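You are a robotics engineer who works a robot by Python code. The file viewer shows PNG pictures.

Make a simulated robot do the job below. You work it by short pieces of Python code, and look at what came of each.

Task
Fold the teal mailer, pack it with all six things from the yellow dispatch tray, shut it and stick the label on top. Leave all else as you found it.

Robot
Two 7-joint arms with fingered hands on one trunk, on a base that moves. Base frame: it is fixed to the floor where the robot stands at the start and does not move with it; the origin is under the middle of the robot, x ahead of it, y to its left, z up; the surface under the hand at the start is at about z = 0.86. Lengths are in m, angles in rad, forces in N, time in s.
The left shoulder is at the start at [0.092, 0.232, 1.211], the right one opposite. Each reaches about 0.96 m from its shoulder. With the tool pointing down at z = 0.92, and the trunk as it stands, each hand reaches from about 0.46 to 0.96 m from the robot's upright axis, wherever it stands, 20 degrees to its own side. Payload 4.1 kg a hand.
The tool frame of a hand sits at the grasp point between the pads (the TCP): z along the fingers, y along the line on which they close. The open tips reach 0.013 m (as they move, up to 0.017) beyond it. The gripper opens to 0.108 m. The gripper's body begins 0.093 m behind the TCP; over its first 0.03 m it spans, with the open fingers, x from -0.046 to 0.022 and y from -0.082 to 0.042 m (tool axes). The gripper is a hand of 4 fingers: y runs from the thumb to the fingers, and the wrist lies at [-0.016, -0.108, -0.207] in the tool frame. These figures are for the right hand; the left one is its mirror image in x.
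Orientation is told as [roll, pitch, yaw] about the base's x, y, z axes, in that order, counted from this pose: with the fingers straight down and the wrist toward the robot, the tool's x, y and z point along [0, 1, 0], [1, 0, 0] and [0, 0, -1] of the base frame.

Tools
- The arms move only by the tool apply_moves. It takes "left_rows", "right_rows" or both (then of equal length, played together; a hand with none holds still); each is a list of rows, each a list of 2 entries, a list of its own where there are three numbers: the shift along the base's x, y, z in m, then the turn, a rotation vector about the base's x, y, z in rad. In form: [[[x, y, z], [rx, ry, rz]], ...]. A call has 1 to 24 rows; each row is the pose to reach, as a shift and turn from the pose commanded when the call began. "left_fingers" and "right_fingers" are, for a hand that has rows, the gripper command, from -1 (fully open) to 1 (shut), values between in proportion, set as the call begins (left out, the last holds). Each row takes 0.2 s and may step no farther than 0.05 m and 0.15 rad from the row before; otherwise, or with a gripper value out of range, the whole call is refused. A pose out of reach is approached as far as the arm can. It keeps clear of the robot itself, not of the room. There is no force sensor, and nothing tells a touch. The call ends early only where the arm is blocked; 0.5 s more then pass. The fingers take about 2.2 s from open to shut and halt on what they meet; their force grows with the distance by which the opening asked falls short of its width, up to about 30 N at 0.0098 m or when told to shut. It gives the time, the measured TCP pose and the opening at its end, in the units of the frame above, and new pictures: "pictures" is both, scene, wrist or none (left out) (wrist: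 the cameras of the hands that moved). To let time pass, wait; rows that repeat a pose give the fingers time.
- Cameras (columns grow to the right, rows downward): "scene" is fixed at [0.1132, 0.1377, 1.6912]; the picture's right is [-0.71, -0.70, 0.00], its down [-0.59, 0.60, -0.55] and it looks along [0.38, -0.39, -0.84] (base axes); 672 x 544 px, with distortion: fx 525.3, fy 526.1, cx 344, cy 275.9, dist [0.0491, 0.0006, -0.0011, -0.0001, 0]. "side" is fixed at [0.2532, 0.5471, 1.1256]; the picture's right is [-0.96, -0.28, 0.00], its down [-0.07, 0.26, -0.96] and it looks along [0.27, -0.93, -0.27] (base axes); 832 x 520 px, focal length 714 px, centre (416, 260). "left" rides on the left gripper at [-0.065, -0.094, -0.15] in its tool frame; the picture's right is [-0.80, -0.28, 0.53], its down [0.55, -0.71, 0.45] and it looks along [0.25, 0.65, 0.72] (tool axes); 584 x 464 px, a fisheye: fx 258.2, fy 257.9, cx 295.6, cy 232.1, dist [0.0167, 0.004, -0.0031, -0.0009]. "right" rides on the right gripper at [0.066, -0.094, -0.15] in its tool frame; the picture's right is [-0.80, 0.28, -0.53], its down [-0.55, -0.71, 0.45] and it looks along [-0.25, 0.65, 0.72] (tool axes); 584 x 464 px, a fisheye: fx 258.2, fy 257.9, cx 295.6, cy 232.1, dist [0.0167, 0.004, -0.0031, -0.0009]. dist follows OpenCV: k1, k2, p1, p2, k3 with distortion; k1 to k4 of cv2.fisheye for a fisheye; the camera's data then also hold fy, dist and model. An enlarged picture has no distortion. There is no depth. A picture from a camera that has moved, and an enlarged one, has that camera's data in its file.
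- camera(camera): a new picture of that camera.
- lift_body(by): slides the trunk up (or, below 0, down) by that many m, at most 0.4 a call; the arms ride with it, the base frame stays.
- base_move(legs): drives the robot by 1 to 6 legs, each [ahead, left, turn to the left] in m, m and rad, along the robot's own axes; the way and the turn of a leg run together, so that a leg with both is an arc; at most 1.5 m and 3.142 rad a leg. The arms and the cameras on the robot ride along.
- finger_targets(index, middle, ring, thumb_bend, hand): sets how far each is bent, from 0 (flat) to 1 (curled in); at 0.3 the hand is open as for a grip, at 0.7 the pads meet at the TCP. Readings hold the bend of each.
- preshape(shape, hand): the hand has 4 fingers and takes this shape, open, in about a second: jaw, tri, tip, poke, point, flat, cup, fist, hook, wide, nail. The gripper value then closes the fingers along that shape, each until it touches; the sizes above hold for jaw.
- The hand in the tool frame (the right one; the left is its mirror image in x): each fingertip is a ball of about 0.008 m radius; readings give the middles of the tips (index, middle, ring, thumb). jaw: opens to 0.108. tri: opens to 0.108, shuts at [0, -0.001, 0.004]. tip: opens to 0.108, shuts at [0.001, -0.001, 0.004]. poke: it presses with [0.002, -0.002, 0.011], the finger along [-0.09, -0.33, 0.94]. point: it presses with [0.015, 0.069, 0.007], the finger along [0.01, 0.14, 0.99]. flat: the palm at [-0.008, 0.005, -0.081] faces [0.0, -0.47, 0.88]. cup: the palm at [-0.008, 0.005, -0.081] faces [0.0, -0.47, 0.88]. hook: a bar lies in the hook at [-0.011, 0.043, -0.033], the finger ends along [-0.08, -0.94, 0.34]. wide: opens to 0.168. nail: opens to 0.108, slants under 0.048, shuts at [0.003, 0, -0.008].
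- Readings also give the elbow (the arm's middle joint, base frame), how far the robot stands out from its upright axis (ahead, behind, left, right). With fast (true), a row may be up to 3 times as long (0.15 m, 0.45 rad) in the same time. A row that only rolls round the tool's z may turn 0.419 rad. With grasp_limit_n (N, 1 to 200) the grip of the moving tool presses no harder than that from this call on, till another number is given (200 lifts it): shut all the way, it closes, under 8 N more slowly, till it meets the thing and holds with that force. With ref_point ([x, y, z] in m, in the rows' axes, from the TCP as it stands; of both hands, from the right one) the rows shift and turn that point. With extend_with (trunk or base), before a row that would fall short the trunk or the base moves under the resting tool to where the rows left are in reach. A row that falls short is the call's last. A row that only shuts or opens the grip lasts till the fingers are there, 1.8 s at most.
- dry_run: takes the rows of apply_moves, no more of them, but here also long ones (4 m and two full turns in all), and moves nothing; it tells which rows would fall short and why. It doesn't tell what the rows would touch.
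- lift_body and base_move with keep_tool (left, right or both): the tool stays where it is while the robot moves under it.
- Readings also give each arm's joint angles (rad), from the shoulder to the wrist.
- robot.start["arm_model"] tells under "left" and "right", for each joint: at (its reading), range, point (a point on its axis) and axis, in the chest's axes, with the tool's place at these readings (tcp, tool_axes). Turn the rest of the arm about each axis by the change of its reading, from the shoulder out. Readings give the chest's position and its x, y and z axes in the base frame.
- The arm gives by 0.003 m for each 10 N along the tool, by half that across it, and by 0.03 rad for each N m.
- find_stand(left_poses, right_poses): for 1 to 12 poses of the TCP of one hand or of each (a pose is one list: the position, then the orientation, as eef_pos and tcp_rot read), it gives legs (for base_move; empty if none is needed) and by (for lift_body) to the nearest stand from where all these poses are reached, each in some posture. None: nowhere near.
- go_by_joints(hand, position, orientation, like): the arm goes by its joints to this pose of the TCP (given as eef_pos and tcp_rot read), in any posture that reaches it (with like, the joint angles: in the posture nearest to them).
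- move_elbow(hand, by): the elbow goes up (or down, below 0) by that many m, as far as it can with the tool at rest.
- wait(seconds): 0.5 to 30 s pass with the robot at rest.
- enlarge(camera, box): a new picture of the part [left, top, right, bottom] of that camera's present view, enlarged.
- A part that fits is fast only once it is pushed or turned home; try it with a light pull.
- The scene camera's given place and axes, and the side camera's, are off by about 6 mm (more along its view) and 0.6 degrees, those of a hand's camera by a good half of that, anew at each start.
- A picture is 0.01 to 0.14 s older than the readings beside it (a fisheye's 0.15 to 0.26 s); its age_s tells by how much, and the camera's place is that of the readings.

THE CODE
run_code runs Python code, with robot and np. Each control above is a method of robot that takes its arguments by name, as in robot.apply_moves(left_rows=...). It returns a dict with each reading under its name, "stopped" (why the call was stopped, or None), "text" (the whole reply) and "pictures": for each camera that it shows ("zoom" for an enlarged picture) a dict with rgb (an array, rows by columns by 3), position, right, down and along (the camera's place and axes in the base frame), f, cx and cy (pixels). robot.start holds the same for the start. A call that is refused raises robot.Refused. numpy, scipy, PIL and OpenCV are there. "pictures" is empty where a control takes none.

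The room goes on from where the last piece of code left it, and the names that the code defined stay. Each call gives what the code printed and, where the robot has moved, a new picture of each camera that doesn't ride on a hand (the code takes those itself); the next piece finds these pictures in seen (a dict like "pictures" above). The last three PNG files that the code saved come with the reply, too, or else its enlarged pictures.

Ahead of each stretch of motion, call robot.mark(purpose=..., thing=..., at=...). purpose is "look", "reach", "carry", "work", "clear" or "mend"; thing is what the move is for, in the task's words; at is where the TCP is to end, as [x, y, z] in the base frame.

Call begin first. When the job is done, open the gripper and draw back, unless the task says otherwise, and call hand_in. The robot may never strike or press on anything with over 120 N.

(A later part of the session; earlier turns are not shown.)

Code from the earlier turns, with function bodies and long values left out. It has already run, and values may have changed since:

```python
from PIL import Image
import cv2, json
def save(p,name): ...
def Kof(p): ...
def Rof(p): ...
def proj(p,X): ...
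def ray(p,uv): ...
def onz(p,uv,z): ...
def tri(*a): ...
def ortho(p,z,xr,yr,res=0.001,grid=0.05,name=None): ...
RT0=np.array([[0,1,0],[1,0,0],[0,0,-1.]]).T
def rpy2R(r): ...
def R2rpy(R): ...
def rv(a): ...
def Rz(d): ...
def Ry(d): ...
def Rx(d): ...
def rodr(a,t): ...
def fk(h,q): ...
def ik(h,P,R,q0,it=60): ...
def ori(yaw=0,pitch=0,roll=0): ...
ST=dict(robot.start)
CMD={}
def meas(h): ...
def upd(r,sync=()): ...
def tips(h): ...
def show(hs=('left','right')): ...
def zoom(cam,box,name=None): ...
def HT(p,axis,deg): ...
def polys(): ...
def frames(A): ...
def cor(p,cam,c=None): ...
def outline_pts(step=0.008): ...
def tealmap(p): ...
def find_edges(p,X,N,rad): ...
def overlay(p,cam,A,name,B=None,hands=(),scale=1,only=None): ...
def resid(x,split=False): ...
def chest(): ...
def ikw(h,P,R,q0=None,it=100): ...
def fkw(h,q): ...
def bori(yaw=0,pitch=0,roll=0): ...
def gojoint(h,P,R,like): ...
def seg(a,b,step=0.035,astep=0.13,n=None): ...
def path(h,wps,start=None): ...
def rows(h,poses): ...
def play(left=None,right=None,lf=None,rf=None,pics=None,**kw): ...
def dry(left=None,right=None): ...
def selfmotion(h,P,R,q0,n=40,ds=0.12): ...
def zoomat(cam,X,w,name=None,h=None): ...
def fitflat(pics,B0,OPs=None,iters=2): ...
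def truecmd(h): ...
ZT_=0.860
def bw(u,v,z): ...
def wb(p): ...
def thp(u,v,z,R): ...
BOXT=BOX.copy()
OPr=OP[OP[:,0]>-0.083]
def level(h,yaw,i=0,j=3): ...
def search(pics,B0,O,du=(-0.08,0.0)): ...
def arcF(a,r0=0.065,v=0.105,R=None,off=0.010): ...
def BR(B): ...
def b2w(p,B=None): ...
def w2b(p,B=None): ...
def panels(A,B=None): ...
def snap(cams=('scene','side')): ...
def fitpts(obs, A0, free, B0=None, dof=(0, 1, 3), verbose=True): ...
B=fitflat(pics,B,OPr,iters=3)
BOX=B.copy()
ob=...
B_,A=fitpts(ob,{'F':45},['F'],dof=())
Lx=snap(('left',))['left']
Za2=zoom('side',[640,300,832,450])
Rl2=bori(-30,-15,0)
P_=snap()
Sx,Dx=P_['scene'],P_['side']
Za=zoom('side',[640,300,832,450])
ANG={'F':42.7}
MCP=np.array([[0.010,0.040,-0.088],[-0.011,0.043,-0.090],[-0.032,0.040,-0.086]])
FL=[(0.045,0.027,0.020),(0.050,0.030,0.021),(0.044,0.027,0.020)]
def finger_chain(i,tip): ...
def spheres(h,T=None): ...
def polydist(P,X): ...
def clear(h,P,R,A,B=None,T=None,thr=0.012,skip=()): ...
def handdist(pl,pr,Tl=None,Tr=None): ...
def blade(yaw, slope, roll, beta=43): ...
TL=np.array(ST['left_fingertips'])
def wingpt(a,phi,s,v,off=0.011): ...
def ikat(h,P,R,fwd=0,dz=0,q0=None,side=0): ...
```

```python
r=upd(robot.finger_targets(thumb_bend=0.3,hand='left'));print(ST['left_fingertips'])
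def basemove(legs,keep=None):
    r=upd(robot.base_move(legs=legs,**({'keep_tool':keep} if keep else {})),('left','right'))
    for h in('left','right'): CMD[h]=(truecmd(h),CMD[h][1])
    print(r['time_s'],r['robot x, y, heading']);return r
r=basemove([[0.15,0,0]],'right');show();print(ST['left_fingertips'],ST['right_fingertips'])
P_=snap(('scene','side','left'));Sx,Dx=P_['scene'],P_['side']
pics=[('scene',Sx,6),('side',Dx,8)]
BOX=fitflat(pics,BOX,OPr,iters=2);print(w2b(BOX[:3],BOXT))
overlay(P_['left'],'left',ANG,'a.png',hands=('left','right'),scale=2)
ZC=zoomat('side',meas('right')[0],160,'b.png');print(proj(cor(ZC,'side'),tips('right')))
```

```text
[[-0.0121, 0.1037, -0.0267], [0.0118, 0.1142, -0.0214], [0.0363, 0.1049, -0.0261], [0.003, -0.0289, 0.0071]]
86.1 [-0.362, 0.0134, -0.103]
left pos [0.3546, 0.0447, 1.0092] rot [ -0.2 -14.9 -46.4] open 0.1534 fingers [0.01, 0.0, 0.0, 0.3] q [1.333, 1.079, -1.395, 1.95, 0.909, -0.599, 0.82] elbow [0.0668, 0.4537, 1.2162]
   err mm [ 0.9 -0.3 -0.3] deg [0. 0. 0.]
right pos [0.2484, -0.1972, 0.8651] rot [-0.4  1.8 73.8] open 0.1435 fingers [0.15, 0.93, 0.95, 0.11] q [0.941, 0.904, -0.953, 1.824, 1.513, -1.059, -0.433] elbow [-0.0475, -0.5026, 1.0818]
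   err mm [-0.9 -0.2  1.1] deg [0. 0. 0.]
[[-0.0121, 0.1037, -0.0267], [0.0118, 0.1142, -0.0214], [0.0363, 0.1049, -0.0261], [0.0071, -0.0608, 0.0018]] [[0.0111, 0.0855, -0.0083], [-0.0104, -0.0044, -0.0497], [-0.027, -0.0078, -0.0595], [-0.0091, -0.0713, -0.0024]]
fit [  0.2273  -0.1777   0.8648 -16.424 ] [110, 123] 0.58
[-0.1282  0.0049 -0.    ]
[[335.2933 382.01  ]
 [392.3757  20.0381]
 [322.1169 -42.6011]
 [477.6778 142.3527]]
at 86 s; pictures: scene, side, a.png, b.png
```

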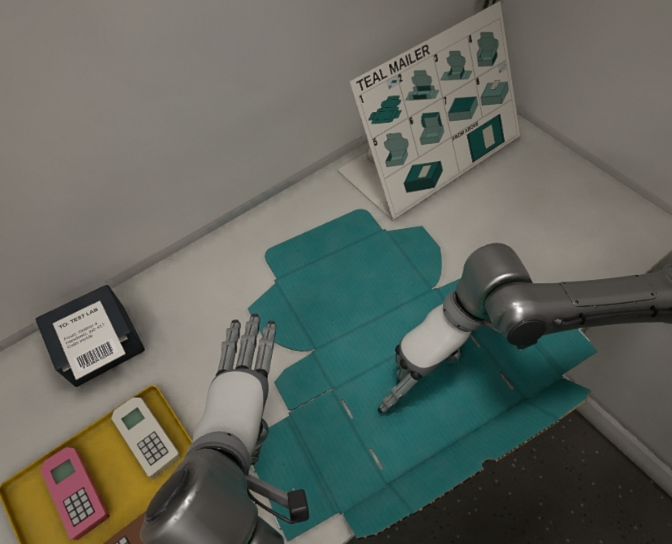

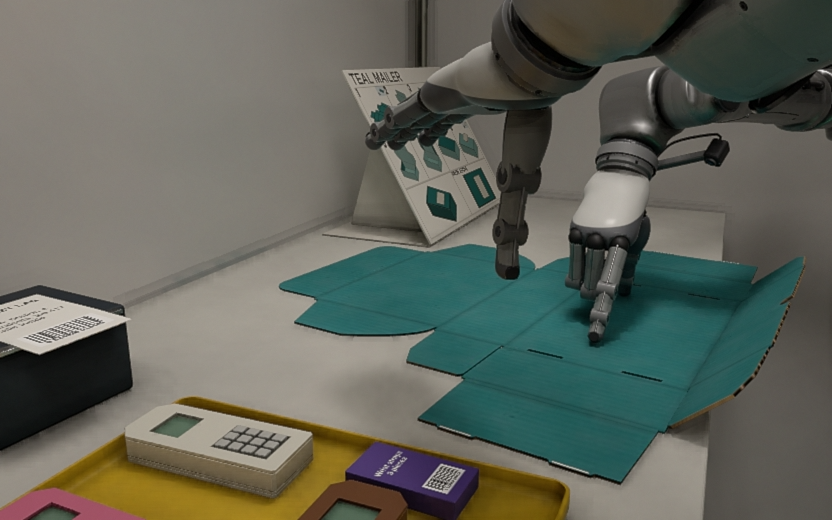

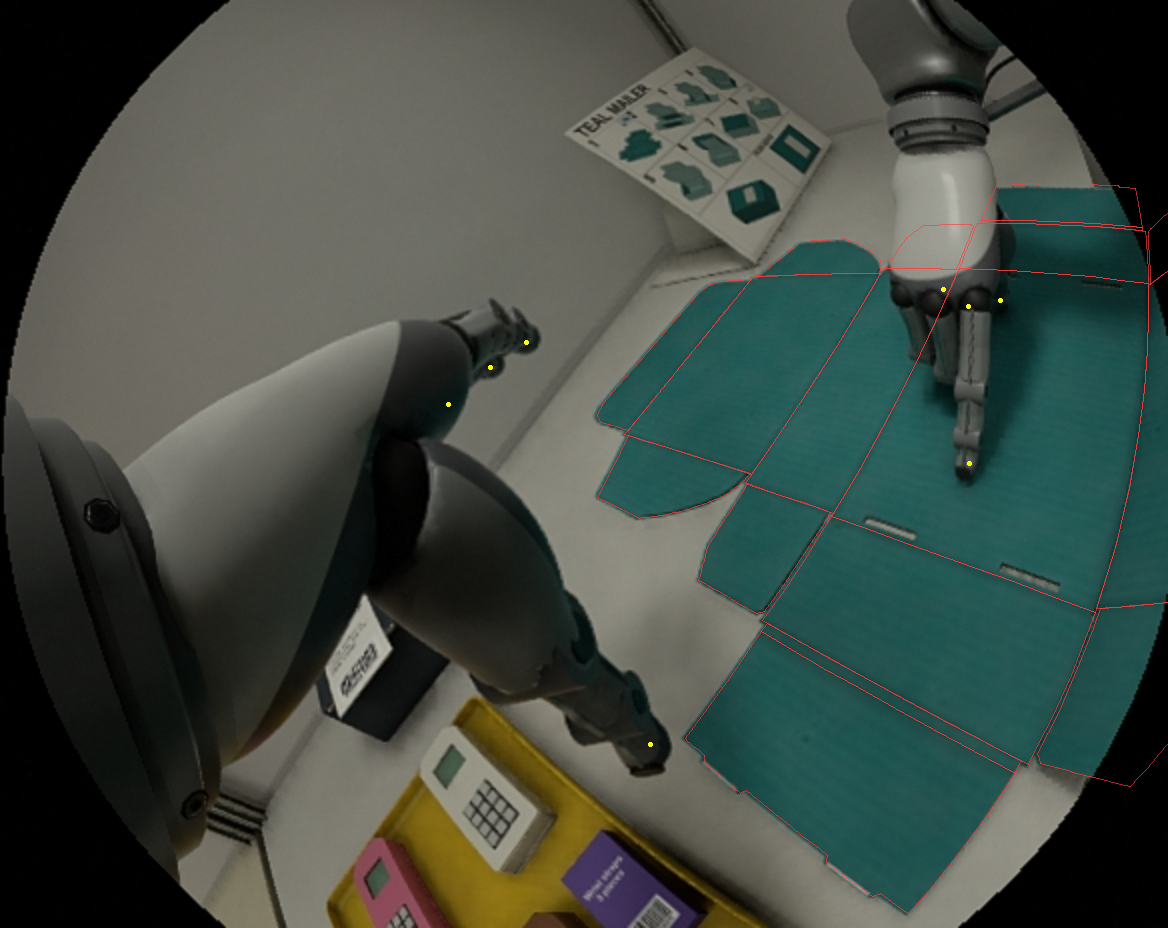

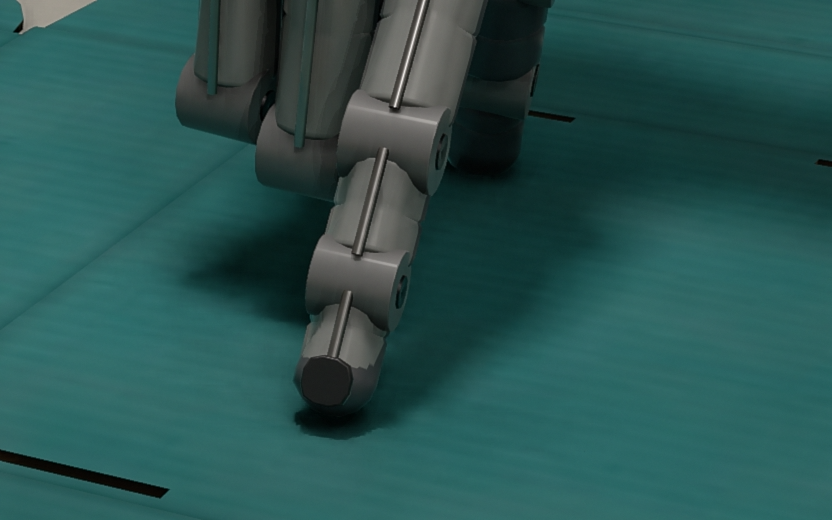

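```python
def Tt(h): return np.array(ST[h+'_fingertips'],float)
def level2(h,yawline,lean=0,i=0,j=3):
    # orientation with the line thumb->index level and along yawline (box frame); lean rolls about that line
    T=Tt(h);d=RT0@(T[i]-T[j]);d/=np.linalg.norm(d)
    A=Ry(np.degrees(np.arcsin(d[2])))@Rz(-np.degrees(np.arctan2(d[1],d[0])))
    return Rz(BOX[3]+yawline)@Rx(lean)@A@RT0
def mid(h,R,i=0,j=3): T=Tt(h);return R@(T[i]+T[j])/2
TL=Tt('left')
RL=blade(-72,20,-70);PL=bw(0.222,0.222,0.040)-RL@TL[1]
Rr=level2('right',90);m_=mid('right',Rr)
pl=path('left',[(PL+[-0.01,0.0,0.05],RL,0.035,0.14),(PL,RL,0.02)])
pr=path('right',[(CMD['right'][0]+[-0.01,0,0.025],None,0.025),(bw(-0.095,-0.035,0.048)-m_,Rr,0.03),(bw(-0.105,-0.035,0.036)-m_,Rr,0.008)])
for p,R in pl[::2]+pl[-1:]: print('L',clear('left',p,R,ANG))
for p,R in pr: print('R',clear('right',p,R,ANG))
pr2=path('right',[(bw(-0.116,-0.035,0.014)-m_,Rr,0.003)],start=pr[-1])
dry(left=pl,right=pr+pr2)
```

```text
L 
L 
L 
L 
L 
L tray/palm:0
L tray/palm:0
R base/thT:8 base/idxT:9
R 
R 
R 
R 
R 
R F/thT:9 F/idxT:9
R F/thT:1 F/idxT:1 F/idx3:8 eFR/thT:10
left hand would fall short: row 10, 11, 12, 13, 14, 15, 16, 17 (row 10: the arm is stretched; short by 0.013 m and 0.0 rad; the last pose is in reach with the trunk moved by -0.05 m; with extend_with the robot looks for a place from which the rows are in reach)
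left fingertips at the last pose, as now bent (base frame): [[0.491, -0.024, 0.924], [0.503, -0.028, 0.901], [0.508, -0.01, 0.881], [0.363, 0.08, 0.893]]
right fingertips at the last pose, as now bent (base frame): [[0.129, -0.103, 0.874], [0.112, -0.191, 0.919], [0.126, -0.201, 0.929], [0.084, -0.255, 0.875]]
at 86 s; pictures: scene, side
```

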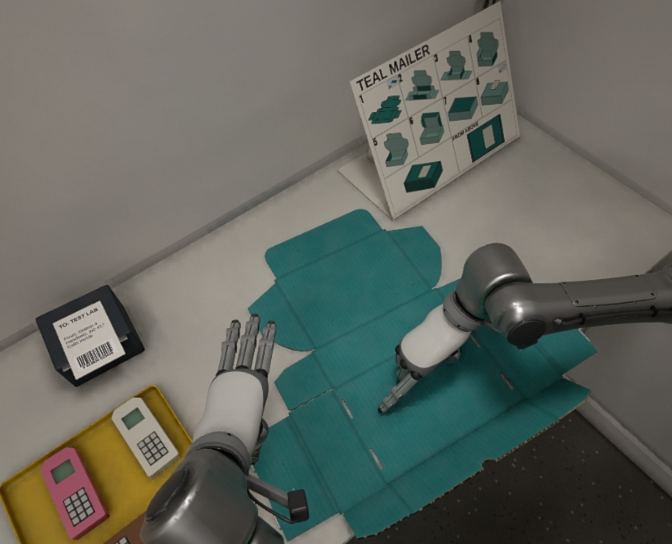

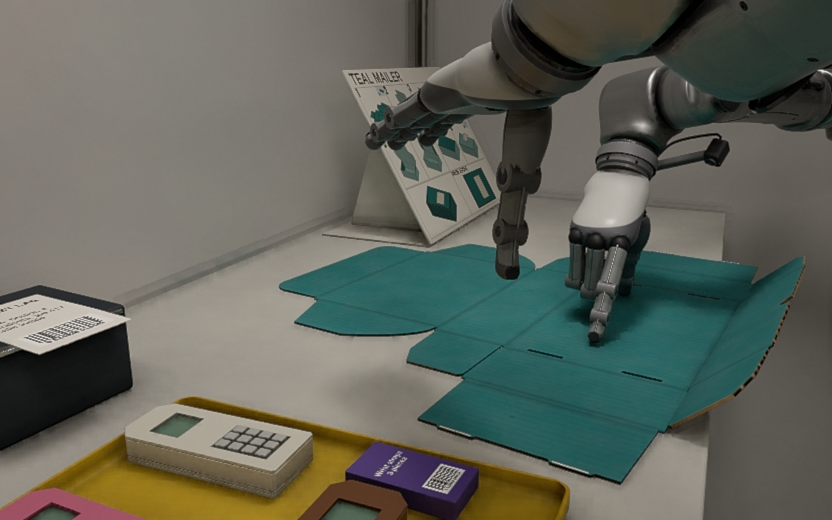

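```python
def tilted(th):
    c=b2w([-0.072,0,-0.003]);R=Rz(BOX[3])@Ry(-th)@Rz(BOX[3]).T;o=c+R@(BOX[:3]-c);return np.r_[o,BOX[3],-th,0]
Bt=tilted(20);At={'F':31,'B':-9,'lid':-4}
print(wb(panels(At,Bt)['wL']))
for yaw,sl,ro in[(-72,20,-90),(-66,22,-90),(-66,22,-100),(-60,22,-100)]:
    R=blade(yaw,sl,ro);print(yaw,sl,ro)
    for u,v,z in[(0.215,0.22,0.045),(0.215,0.155,0.035)]:
        P=bw(u,v,z)-R@TL[1];q,e,m,pts=ikat('left',P,R);print('  ',np.round(q,2),round(e,3),'|',clear('left',P,R,ANG),'|',clear('left',P,R,At,Bt),'| thumb',wb(P+R@TL[3]))
    for a,phi in[(15,10),(45,25),(70,25),(90,25),(115,25),(135,25)]:
        P=wingpt(a,phi,0.07,0.15,0.02)-R@TL[1];print('    ',a,clear('left',P,R,{'F':43,'B':a,'lid':phi}))
```

```text
[[0.3037 0.1218 0.0917]
 [0.2798 0.1897 0.0888]
 [0.2187 0.1894 0.0813]
 [0.198  0.1784 0.0787]
 [0.1806 0.166  0.0766]
 [0.1679 0.1551 0.075 ]
 [0.158  0.1441 0.0738]
 [0.1531 0.1332 0.0732]
 [0.1509 0.1218 0.073 ]]
-72 20 -90
   [ 1.12  0.37 -0.19  0.54  1.72 -1.52  0.12] 0.0 | tray/palm:10 | tray/palm:10 | thumb [0.049  0.2655 0.0844]
   [ 1.03  0.32 -0.28  0.77  1.74 -1.39  0.26] 0.0 | wL/ringT:3 wL/ring3:7 table/ringT:7 | wL/idx2:1 wL/idx3:4 wL/idx1:6 table/ringT:7 | thumb [0.049  0.2005 0.0744]
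     15 wL/idxT:-5 wL/idx3:-3 wL/mid2:-2 table/ringT:6
     45 wL/idx2:-7 wL/idx1:-4 wL/idx3:-2
     70 wL/ring3:1 wL/ring2:1 wL/ringT:2
     90 wL/ringT:-5 wL/ring3:-4 wL/ring2:-3
     115 wL/ring3:-8 wL/ring2:-6 wL/ringT:-5
     135 wL/ring3:-7 wL/ring2:-6 wL/ringT:-4
-66 22 -90
   [ 0.95  0.44 -0.3   0.95  1.74 -1.33  0.39] 0.0 |  |  | thumb [0.0457 0.2466 0.0877]
   [ 0.92  0.37 -0.36  1.05  1.7  -1.22  0.48] 0.0 | wL/ringT:3 wL/ring3:8 table/ringT:8 | wL/idx2:-1 wL/idx3:3 wL/idx1:6 table/ringT:8 | thumb [0.0457 0.1816 0.0777]
     15 wL/idxT:-5 wL/mid2:-4 wL/mid1:-2 table/ringT:6
     45 wL/idx2:-8 wL/idx1:-4 wL/idx3:-3
     70 wL/ring3:-3 wL/ring2:-3 wL/ringT:0
     90 wL/ringT:-6 wL/ring2:-6 wL/ring3:-6
     115 wL/ring3:-8 wL/ring2:-8 wL/ringT:-5
     135 wL/ring3:-7 wL/ring2:-6 wL/ringT:-4
-66 22 -100
   [ 0.95  0.43 -0.28  0.96  1.74 -1.33  0.58] 0.0 |  |  | thumb [0.0523 0.2393 0.1108]
   [ 0.92  0.37 -0.35  1.06  1.7  -1.22  0.66] 0.0 | wL/ringT:4 wL/ring3:9 table/ringT:9 | wL/idx2:1 wL/idx3:4 wL/idx1:6 table/ringT:9 | thumb [0.0523 0.1743 0.1008]
     15 wL/idxT:-6 wL/idx3:-4 wL/mid2:-4 table/ringT:7
     45 wL/idx2:-7 wL/idx1:-4 wL/mid2:-2
     70 wL/ring3:-6 wL/ring2:-6 wL/ringT:-4
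     90 wL/ring3:-9 wL/ring2:-9 wL/ringT:-7
     115 wL/ring2:-9 wL/ring3:-8 wL/ringT:-3
     135 wL/ring3:-7 wL/ring2:-7 wL/ringT:-4
-60 22 -100
   [ 0.86  0.46 -0.32  1.17  1.68 -1.18  0.74] 0.0 |  |  | thumb [0.0511 0.2222 0.1108]
   [ 0.86  0.4  -0.42  1.24  1.64 -1.06  0.82] 0.0 | wL/ringT:4 wL/ring3:9 table/ringT:9 | wL/idx2:1 wL/idx3:4 wL/idx1:7 table/ringT:9 | thumb [0.0511 0.1572 0.1008]
     15 wL/idxT:-6 wL/mid2:-5 wL/idx3:-3 table/ringT:7
     45 wL/idx2:-8 wL/mid2:-5 wL/mid1:-4
     70 wL/ring3:-9 wL/ring2:-9 wL/ringT:-5
     90 wL/ring3:-6 wL/ring2:-6 wL/ringT:-5
     115 wL/ring2:-7 wL/ring3:-6 wL/ringT:-2
     135 wL/ring3:-9 wL/ring2:-9 wL/ringT:-3
at 86 s; pictures: none, as the robot has not moved
```

```python
RL=blade(-67,21,-92);PL=bw(0.215,0.222,0.045)-RL@TL[1]
pl=path('left',[(PL+[-0.005,0.0,0.045],RL,0.035,0.14),(PL,RL,0.02)])
print([clear('left',p,R,ANG) for p,R in pl])
robot.mark(purpose='reach',thing='lid and front wall of the teal mailer',at=list(PL))
r=play(left=pl,right=pr)
robot.mark(purpose='work',thing='teal mailer (tip its lid up off the bench)',at=list(pr2[-1][0]))
r=play(right=pr2)
show();print(wb(tips('right')),wb(tips('left')))
P_=snap(('side','left','right'));overlay(P_['left'],'left',At,'a.png',B=Bt,hands=('left','right'),scale=2);save(P_['right'],'b.png')
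```

```text
['', '', '', '', '', '', '', '', '', '', '', '', '', '']
left pos [0.3912, 0.0145, 0.9395] rot [-75.6  15.6 -33.9] open 0.1534 fingers [0.01, 0.0, 0.0, 0.3] q [1.134, 0.637, -0.946, 0.853, 2.433, -1.105, 0.192] elbow [0.107, 0.3367, 1.0951]
   err mm [-2.  -1.1 -2. ] deg [0.1 0.1 0.2]
right pos [0.1063, -0.1857, 0.8699] rot [-0.3  2.3 66.5] open 0.1412 fingers [0.13, 0.93, 0.95, 0.22] q [0.721, 1.094, -0.949, 2.356, 1.159, -1.019, 0.061] elbow [-0.1295, -0.5587, 1.0749]
   err mm [ 2.2 -0.1  1. ] deg [-0.2  0.   0.2]
[[-0.1134  0.045   0.0157]
 [-0.1041 -0.0455  0.0598]
 [-0.088  -0.0505  0.0698]
 [-0.1142 -0.1113  0.0134]] [[0.2097 0.2211 0.0692]
 [0.2133 0.2208 0.0428]
 [0.2022 0.2355 0.0236]
 [0.0452 0.2489 0.0888]]
at 92 s; pictures: scene, side, a.png, b.png
```

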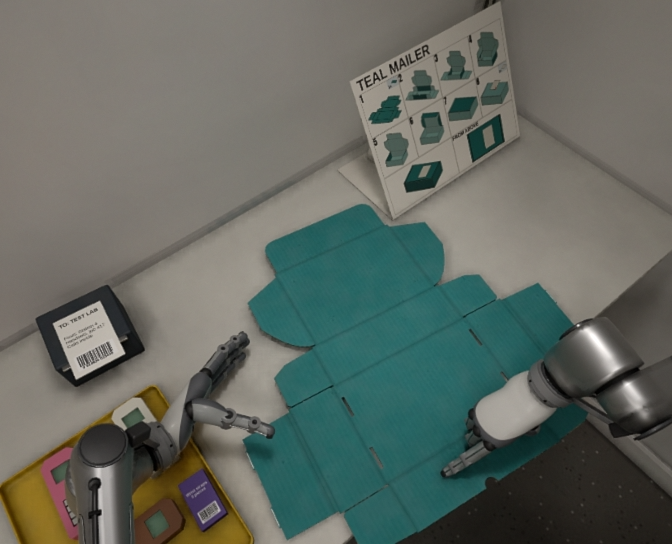

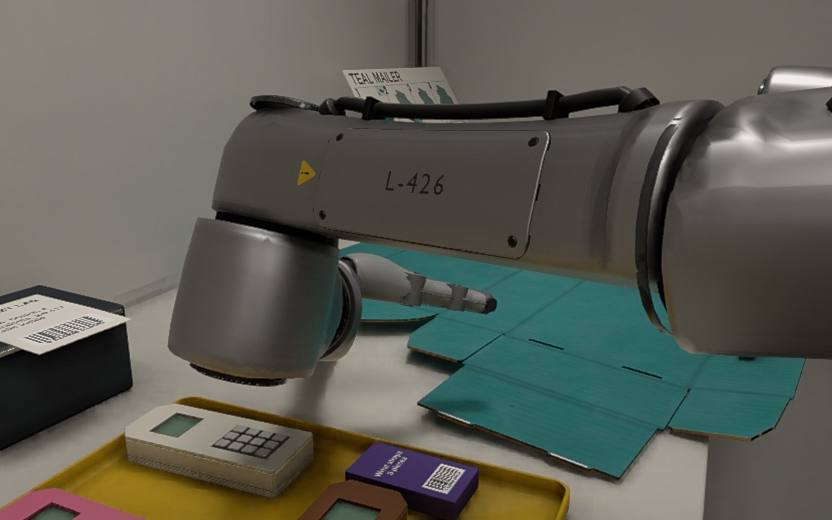

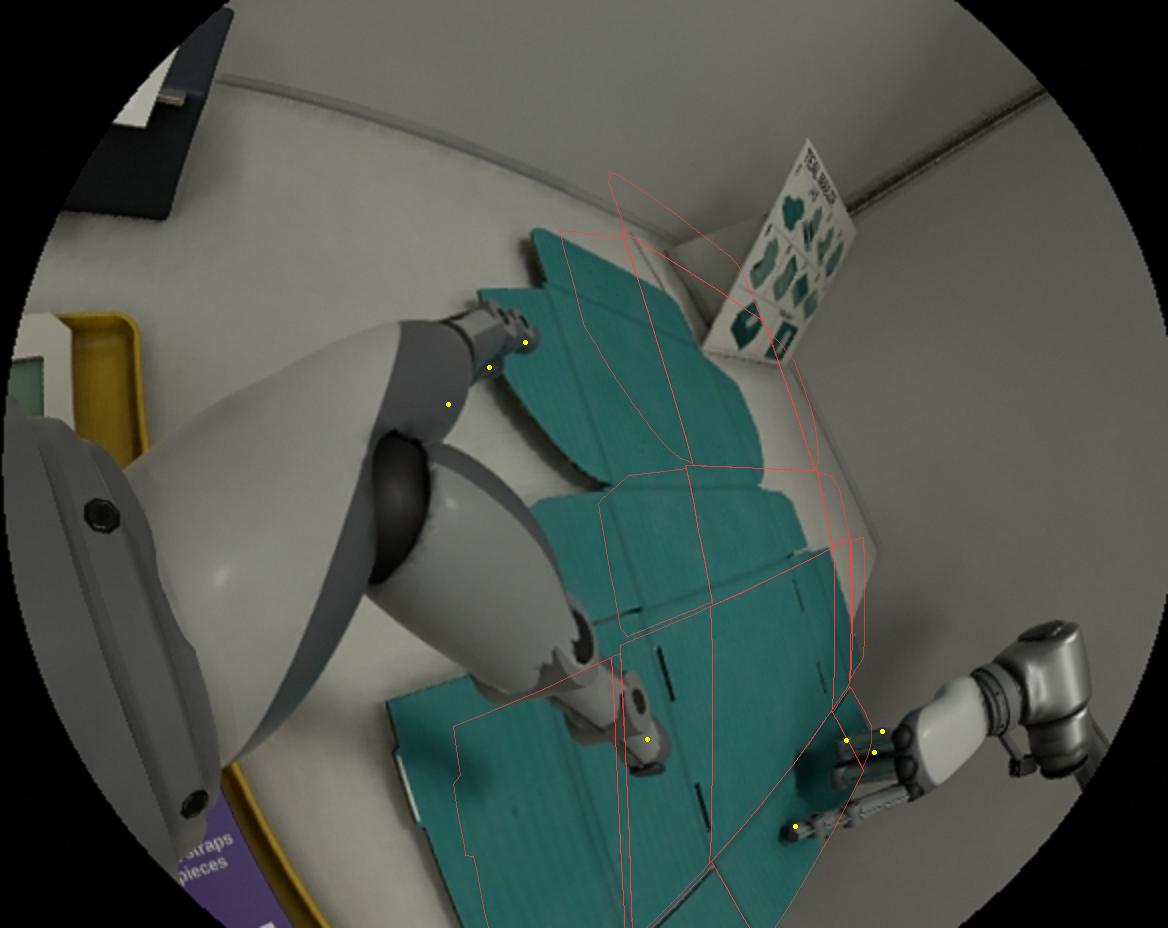

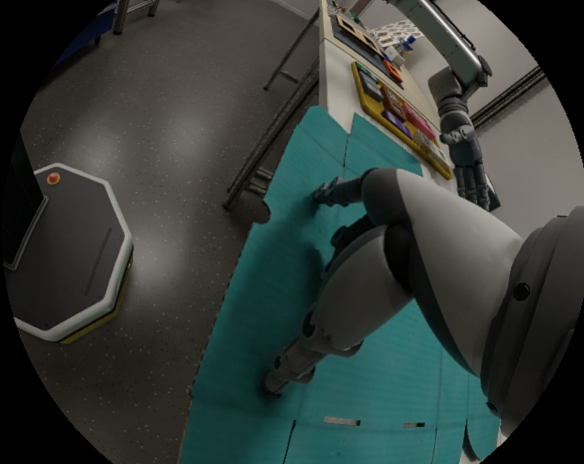

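```python
Sx=seen['scene'];Dx=P_['side'];Lx=P_['left']
ob=[(Dx,'side','iL',10,(417,403.5)),(Dx,'side','iL',1,(618,475)),(Dx,'side','eBL',3,(410,333)),(Dx,'side','eBL',2,(408,347)),(Dx,'side','eFL',3,(752,437)),(Dx,'side','eFL',2,(668,426)),
(Lx,'left','iL',10,(193,350.5)),(Lx,'left','wL',1,(239,144.5)),(Lx,'left','lid',2,(272,141)),(Lx,'left','B',3,(315.5,304)),(Lx,'left','lid',3,(304,243)),
(Sx,'scene','iL',10,(244,441)),(Sx,'scene','iL',1,(286,539)),(Sx,'scene','wL',1,(248,303)),(Sx,'scene','wR',1,(426,222.5)),(Sx,'scene','iR',10,(539,283)),(Sx,'scene','eBR',3,(479,276)),(Sx,'scene','eBL',3,(276,377))]
B1,A1=fitpts(ob,{'F':12,'B':-3,'lid':-2,'oL':0,'oR':0},['F','B','lid','oL','oR'],dof=(0,1,2,3,4,5))
print(wb(panels(A1,B1)['wL']))
overlay(Lx,'left',A1,'a.png',B=B1,hands=('left','right'),scale=2);overlay(Sx,'scene',A1,'b.png',B=B1,hands=('left','right'),scale=2)
```

```text
[  0.2272  -0.1774   0.8676 -16.8572  -1.2918   0.8737] {'F': 9.4, 'B': 1.0, 'lid': -0.9, 'oL': -0.2, 'oR': 2.6} [-0.9  2.5 -0.1 -0.2 -3.5 11.5 32.9 12.5 -1.5 -0.   2.9  0.2  0.3 -2.7  1.3  0.3 -0.2 -0.2  8.1  0.7  2.7  0.6 -2.  -1.   0.1  0.5 -0.8  0.7 -2.2
  1.1 -2.3 -0.7 -1.8 -0.1 -2.6  1.6]
[[0.3172 0.1196 0.0182]
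 [0.2937 0.1877 0.0187]
 [0.2322 0.1879 0.0172]
 [0.2112 0.1771 0.0165]
 [0.1936 0.1648 0.0159]
 [0.1807 0.154  0.0154]
 [0.1707 0.1431 0.015 ]
 [0.1657 0.1322 0.0147]
 [0.1634 0.1208 0.0145]]
at 92 s; pictures: a.png, b.png
```

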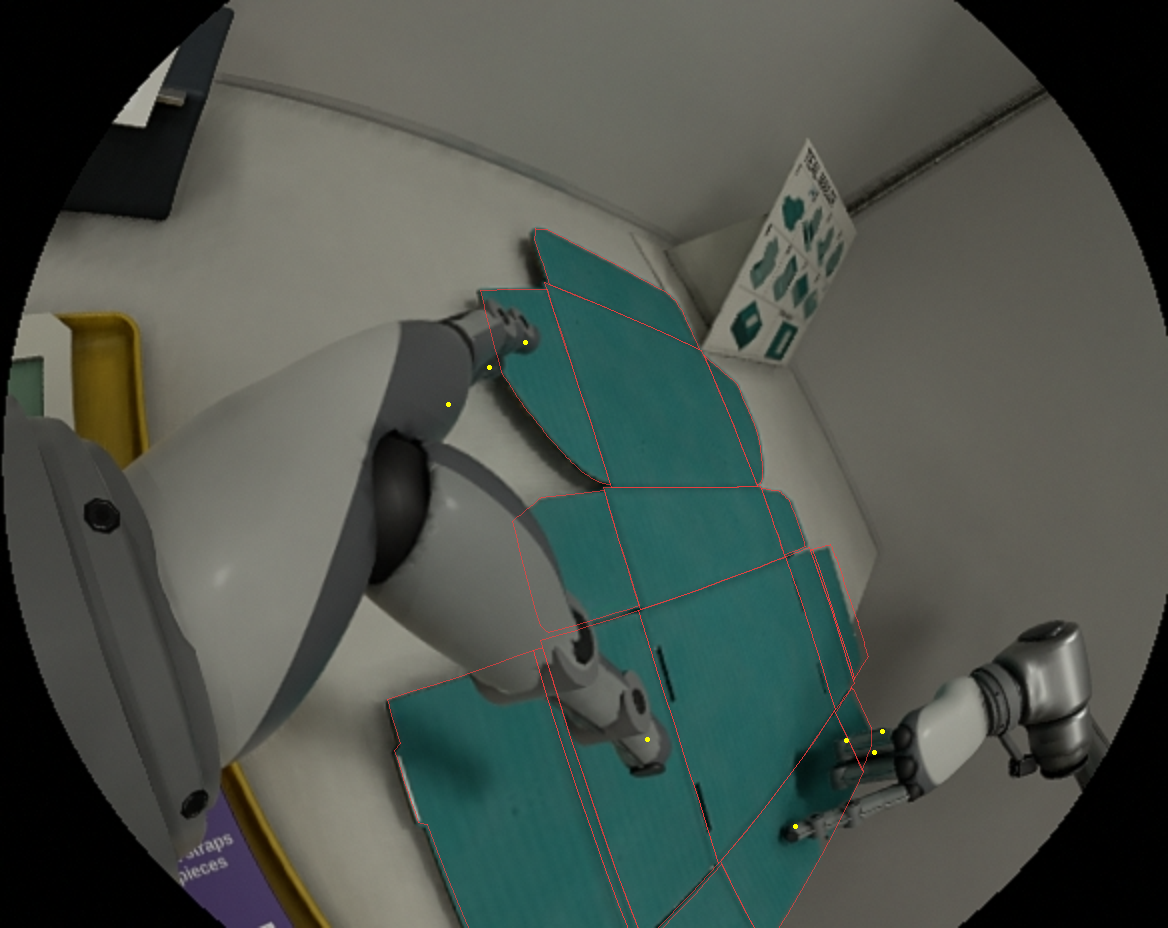

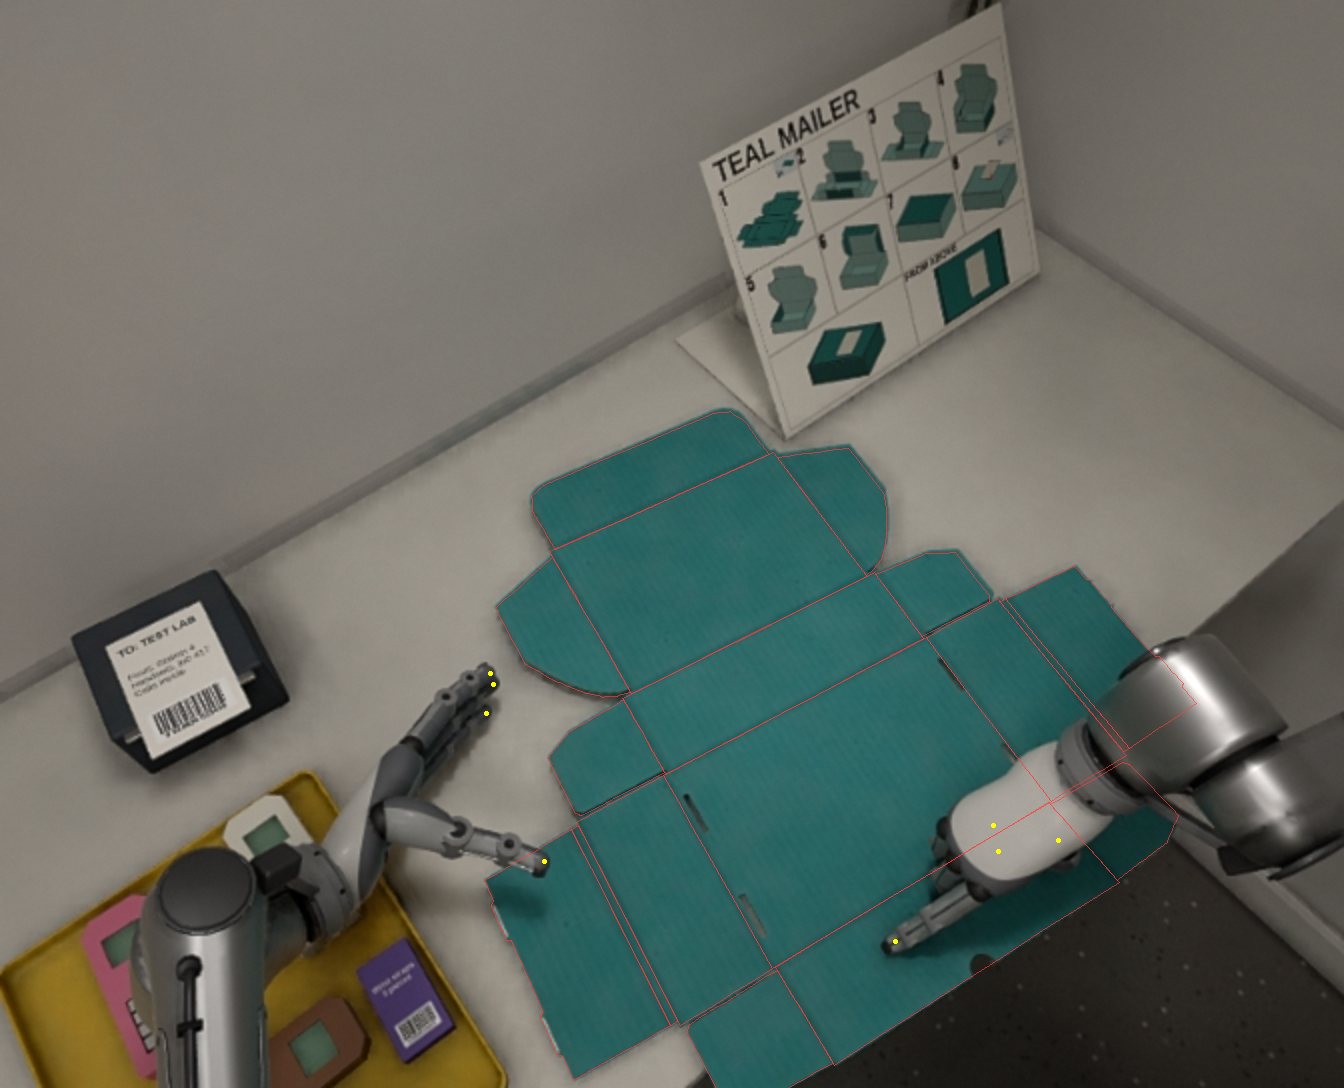

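```python
def twopt(h,pi,pt,lean=0,i=0,j=3):
    # pose that puts index tip near pi and thumb tip near pt
    d=pi-pt;yaw=np.degrees(np.arctan2(d[1],d[0]))-BOX[3];el=np.degrees(np.arcsin(d[2]/np.linalg.norm(d)))
    R=level2(h,yaw,lean,i,j);ax=np.cross(d,[0,0,1.]);R=rv(ax/np.linalg.norm(ax)*np.radians(el))@R
    return (pi+pt)/2-mid(h,R,i,j),R
P,R=twopt('right',bw(-0.1145,0.045,0.0075),bw(-0.1145,-0.111,-0.001))
r=play(right=path('right',[(P,R,0.003)]))
show();print(wb(tips('right')))
P_=snap(('scene','side','left'));Sx=P_['scene'];Dx=P_['side'];Lx=P_['left']
Image.fromarray(Lx['rgb']).resize((1168,928),Image.BICUBIC).save('a.png')
```

```text
left pos [0.3909, 0.0145, 0.9398] rot [-75.5  15.6 -33.9] open 0.1534 fingers [0.01, 0.0, 0.0, 0.3] q [1.134, 0.637, -0.946, 0.852, 2.433, -1.107, 0.192] elbow [0.107, 0.3367, 1.0951]
   err mm [-2.3 -1.1 -1.7] deg [0.1 0.  0.2]
right pos [0.1051, -0.1851, 0.8601] rot [ 0.   0.4 66.7] open 0.1413 fingers [0.14, 0.93, 0.95, 0.21] q [0.686, 1.094, -0.948, 2.34, 1.152, -0.969, 0.024] elbow [-0.137, -0.562, 1.069]
   err mm [-0.7  0.1  1.8] deg [-0.3  0.1 -0. ]
[[-0.1151  0.0449  0.0088]
 [-0.1053 -0.0469  0.0498]
 [-0.0892 -0.0522  0.0597]
 [-0.1143 -0.1104  0.0014]]
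at 94 s; pictures: scene, side, a.png
```

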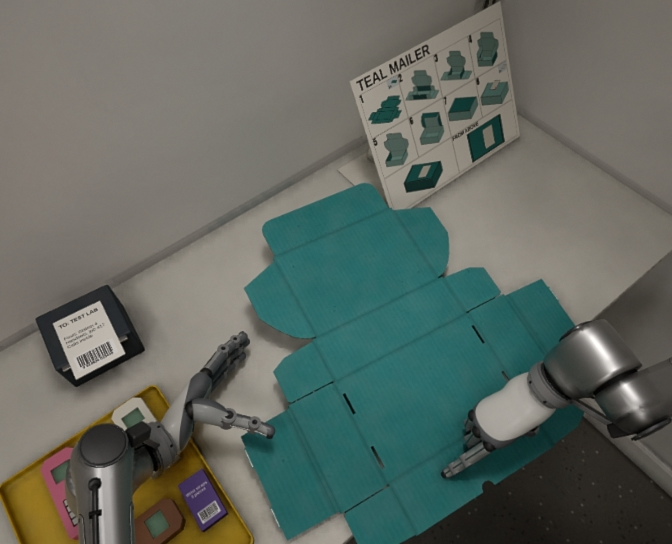

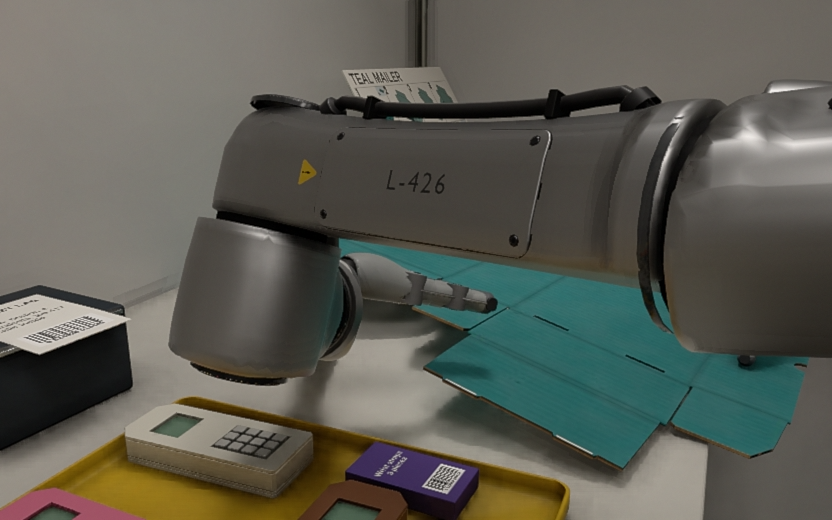

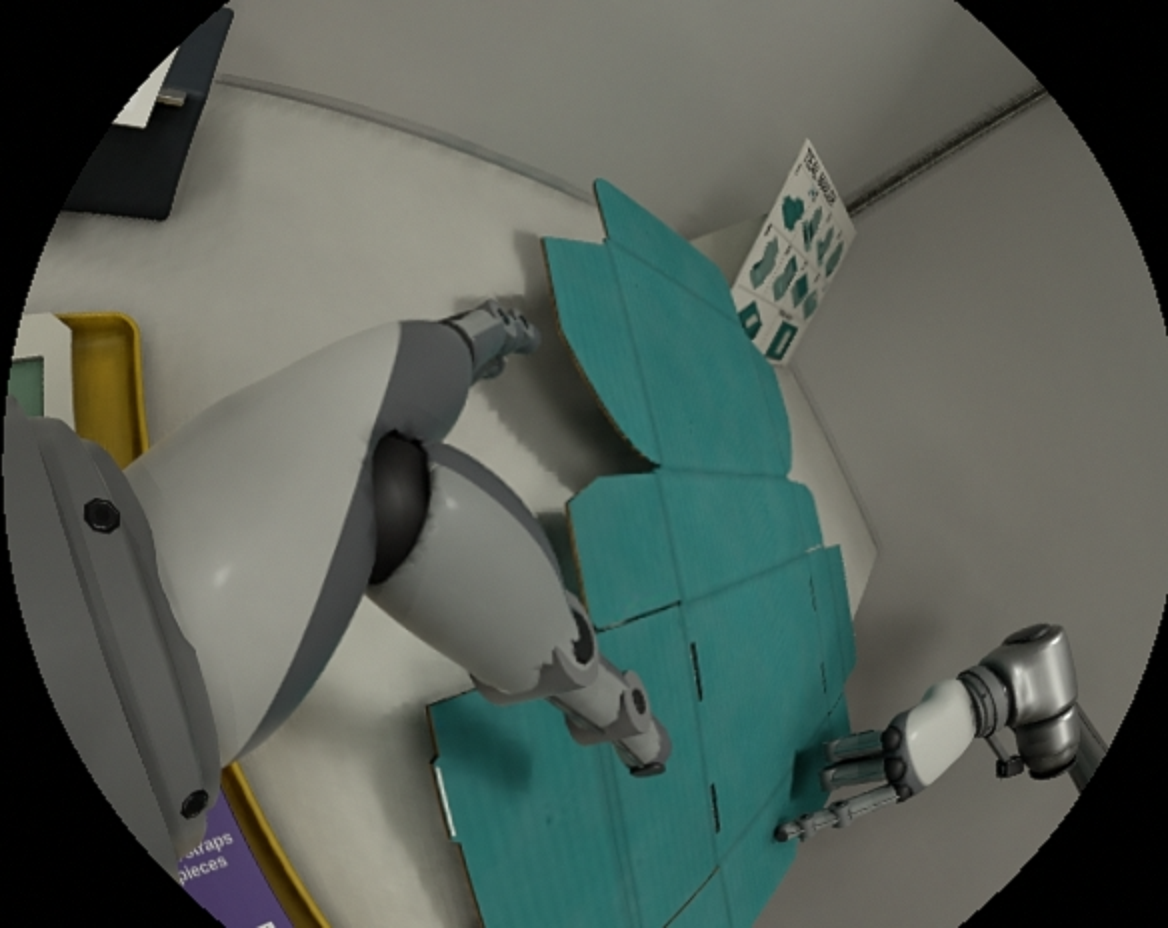

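```python
ob=[(Dx,'side','iL',10,(423,367)),(Dx,'side','iL',1,(622.5,467)),(Dx,'side','eFL',3,(753,455)),(Dx,'side','eFL',2,(671,423)),
(Lx,'left','iL',10,(213.5,352.5)),(Lx,'left','wL',1,(271,118.5)),(Lx,'left','B',3,(339,300.5)),(Lx,'left','lid',3,(329,232)),(Lx,'left','eBL',3,(284,250)),
(Sx,'scene','iL',10,(241,437)),(Sx,'scene','iL',1,(286,539)),(Sx,'scene','wL',1,(245,287)),(Sx,'scene','wR',1,(430,207)),(Sx,'scene','iR',10,(542,279.5)),(Sx,'scene','eBR',3,(484,268)),(Sx,'scene','eBL',3,(275,371))]
B1,A1=fitpts(ob,{'F':12,'B':0,'lid':0},['F','B','lid'],B0=tilted(12),dof=(0,1,2,3,4,5))
print(wb(panels(A1,B1)['wL']))
overlay(Lx,'left',A1,'a.png',B=B1,hands=('left','right'),scale=2)
for ro in(-92,-100):
  for sl in (21,17):
    R=blade(-67,sl,ro)
    for z in(0.035,0.04):
        P=bw(0.215,0.15,z)-R@TL[1];print(ro,sl,z,clear('left',P,R,A1,B1))
```

```text
[  0.2251  -0.1776   0.8806 -16.9109  -9.8211   1.7217] {'F': 1.4, 'B': 1.5, 'lid': -2.4} [-1.   3.7 -0.2 -0.5 -2.2 -0.4  2.7  1.   0.3 -1.9  0.7  0.3  1.1  0.3  4.7  3.1 -1.   0.1 -0.5 -0.5  0.8  0.9 -0.8  2.4 -0.7  1.1 -2.1 -0.5 -1.5
 -0.5 -2.3  0.8]
[[0.3103 0.1186 0.0778]
 [0.2868 0.1866 0.0761]
 [0.226  0.1868 0.0665]
 [0.2053 0.176  0.063 ]
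 [0.188  0.1638 0.0599]
 [0.1753 0.1529 0.0576]
 [0.1654 0.1421 0.0557]
 [0.1605 0.1312 0.0546]
 [0.1583 0.1198 0.054 ]]
-92 21 0.035 wL/idx3:-7 wL/idxT:-6 wL/idx2:-5 table/ringT:8
-92 21 0.04 wL/idxT:-5 wL/idx3:-2 wL/idx2:0
-92 17 0.035 wL/idx3:-8 wL/idx2:-7 wL/idxT:-6 table/ringT:7 tray/wrist:8
-92 17 0.04 wL/idxT:-5 wL/idx3:-3 wL/idx2:-2 table/ringT:12
-100 21 0.035 wL/idx3:-8 wL/idx2:-6 wL/idxT:-6 table/ringT:9
-100 21 0.04 wL/idxT:-5 wL/idx3:-3 wL/idx2:-2
-100 17 0.035 wL/idx3:-8 wL/idx2:-8 wL/idxT:-6 table/ringT:7
-100 17 0.04 wL/idxT:-5 wL/idx3:-4 wL/idx2:-3
at 94 s; pictures: a.png
```

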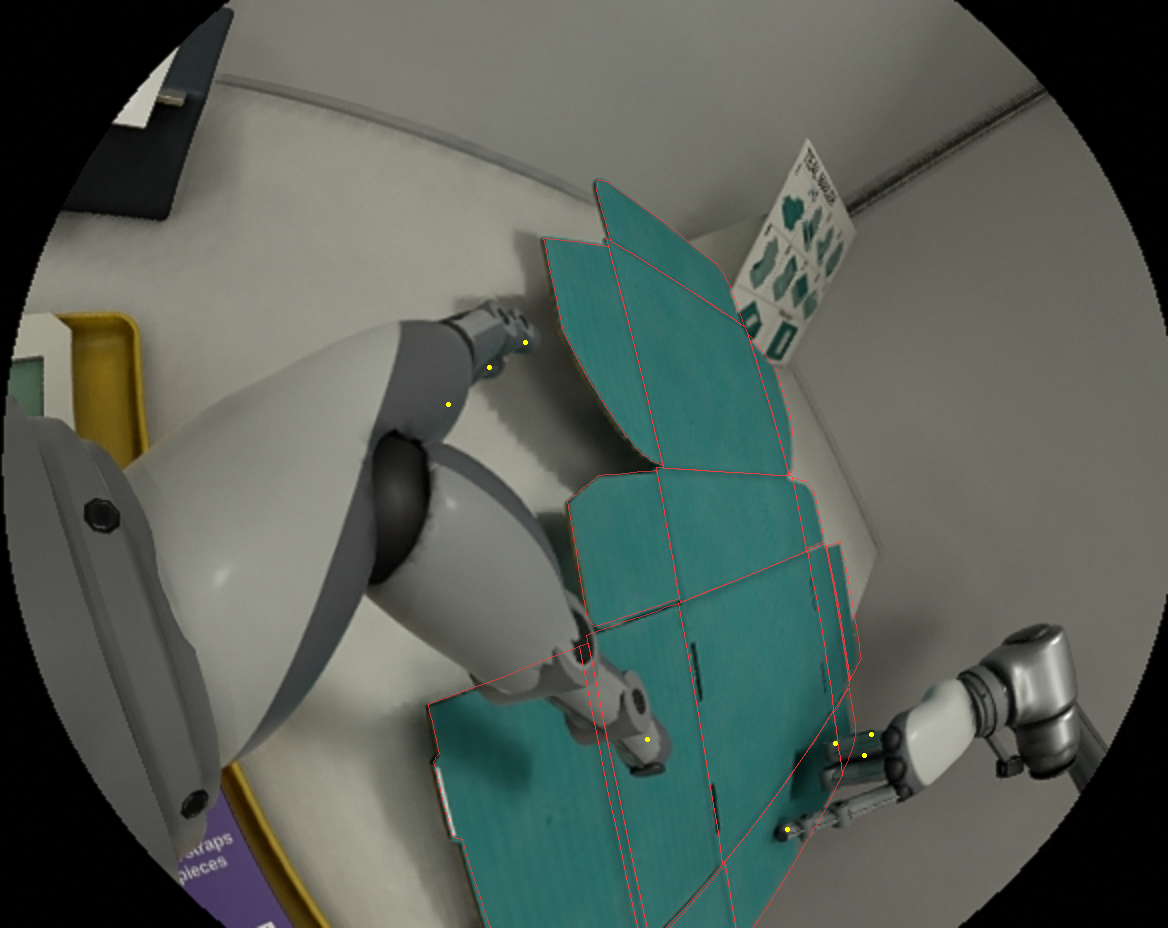

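```python
p_,R_,pts=fkw('left',ST['left_joint angles']);c=cor(Dx,'side');v_=ray(c,(245,385));o=c['position'];t=((pts[5]-o)[:2]@v_[:2])/(v_[:2]@v_[:2]);print('wrist',wb(pts[5]),'housing bottom',wb(o+t*v_))
P,R=twopt('right',bw(-0.1135,0.045,0.0035),bw(-0.1135,-0.111,-0.0075))
pl=path('left',[(bw(0.213,0.215,0.037)-RL@TL[1],RL,0.004)])
r=play(right=path('right',[(P,R,0.003)]),left=pl)
Lx=snap(('left',))['left'];overlay(Lx,'left',A1,'a.png',B=B1,hands=('left','right'),scale=2)
```

```text
wrist [0.0695 0.4563 0.1468] housing bottom [0.0773 0.4646 0.1022]
at 95 s; pictures: scene, side, a.png
```

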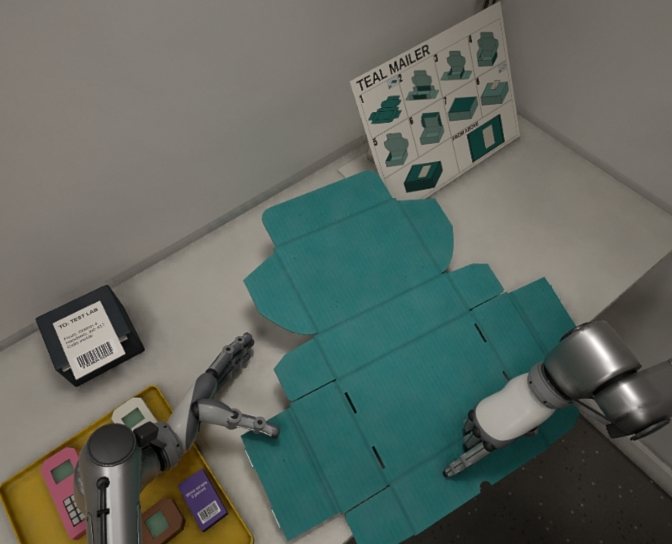

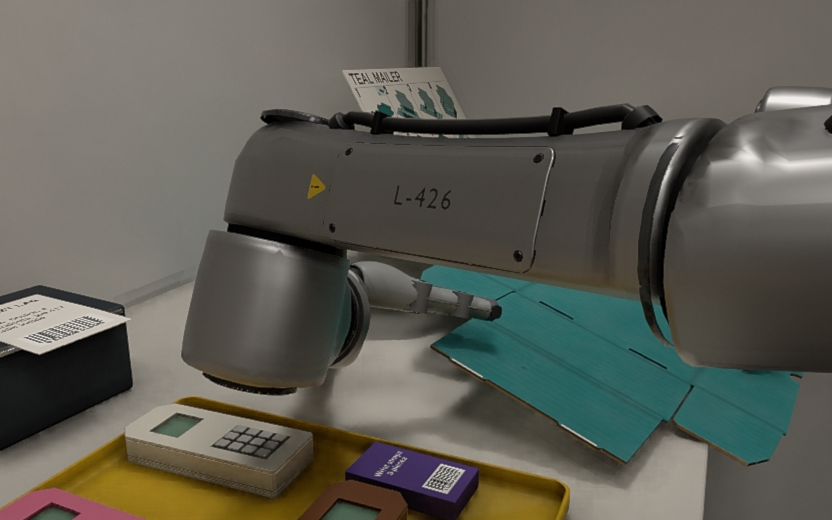

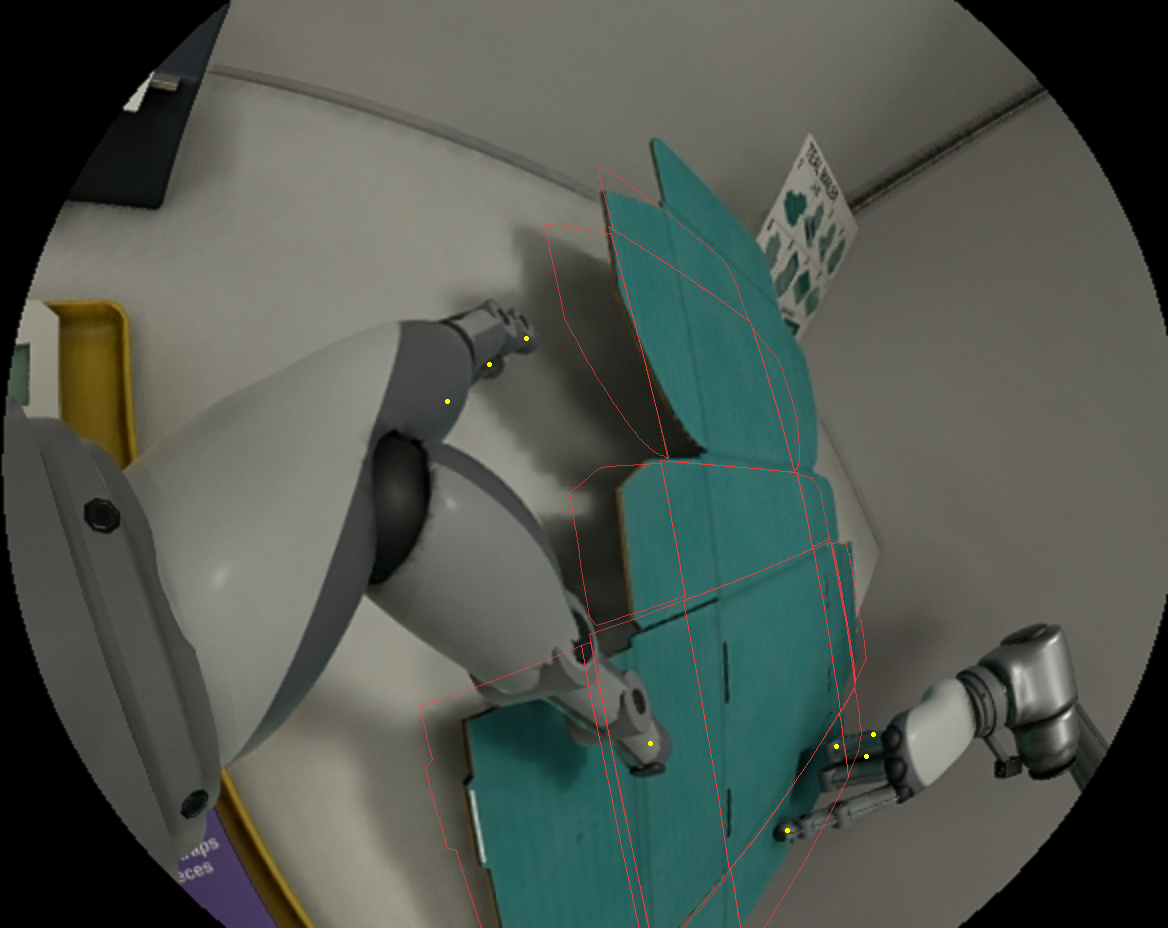

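```python
B2=tilted(16);B2[5]=2.3;A2={'F':0}
pl=path('left',[(bw(0.218,0.142,0.037)-RL@TL[1],RL,0.015)])
print([clear('left',p,R,A2,B2) for p,R in pl])
robot.mark(purpose='reach',thing='lid of the teal mailer',at=list(pl[-1][0]))
r=play(left=pl)
Rr=level2('right',90);m_=mid('right',Rr)
robot.mark(purpose='reach',thing='base of the teal mailer (hold it down)',at=list(bw(0.03,-0.03,0.01)))
pr=path('right',[(bw(-0.112,-0.033,0.02)-m_,Rr,0.005),(bw(-0.10,-0.033,0.06)-m_,Rr,0.014),(bw(0.02,-0.03,0.06)-m_,Rr,0.03)])
r=play(right=pr)
show();print(ST['left_fingertips'])
P_=snap(('scene','side','left','right'));Sx=P_['scene'];Dx=P_['side'];Lx=P_['left']
overlay(Lx,'left',A2,'a.png',B=B2,hands=('left','right'),scale=2);save(P_['right'],'b.png')
```

```text
['table/ringT:10', 'table/ringT:10', 'table/ringT:10', 'wL/idx2:10 table/ringT:10', 'wL/idx2:4 wL/idx1:4 table/ringT:10']
left pos [0.3744, -0.0633, 0.9335] rot [-75.6  15.7 -33.9] open 0.1534 fingers [0.01, 0.0, 0.0, 0.3] q [1.152, 0.579, -1.016, 0.972, 2.414, -0.93, 0.274] elbow [0.1097, 0.3131, 1.09]
   err mm [ 0.9 -1.3 -0. ] deg [0.1 0.1 0.2]
right pos [0.2384, -0.2186, 0.9187] rot [ 0.1  1.  66.7] open 0.1346 fingers [0.17, 0.93, 0.95, 0.23] q [0.946, 1.012, -0.885, 1.944, 1.515, -1.077, -0.257] elbow [-0.0665, -0.5294, 1.1082]
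   err mm [ 1.1 -0.3  1.8] deg [0.4 0.1 0.2]
[[-0.0122, 0.1038, -0.027], [0.0118, 0.1142, -0.0214], [0.0363, 0.1049, -0.0261], [0.0071, -0.0608, 0.0018]]
at 99 s; pictures: scene, side, a.png, b.png
```

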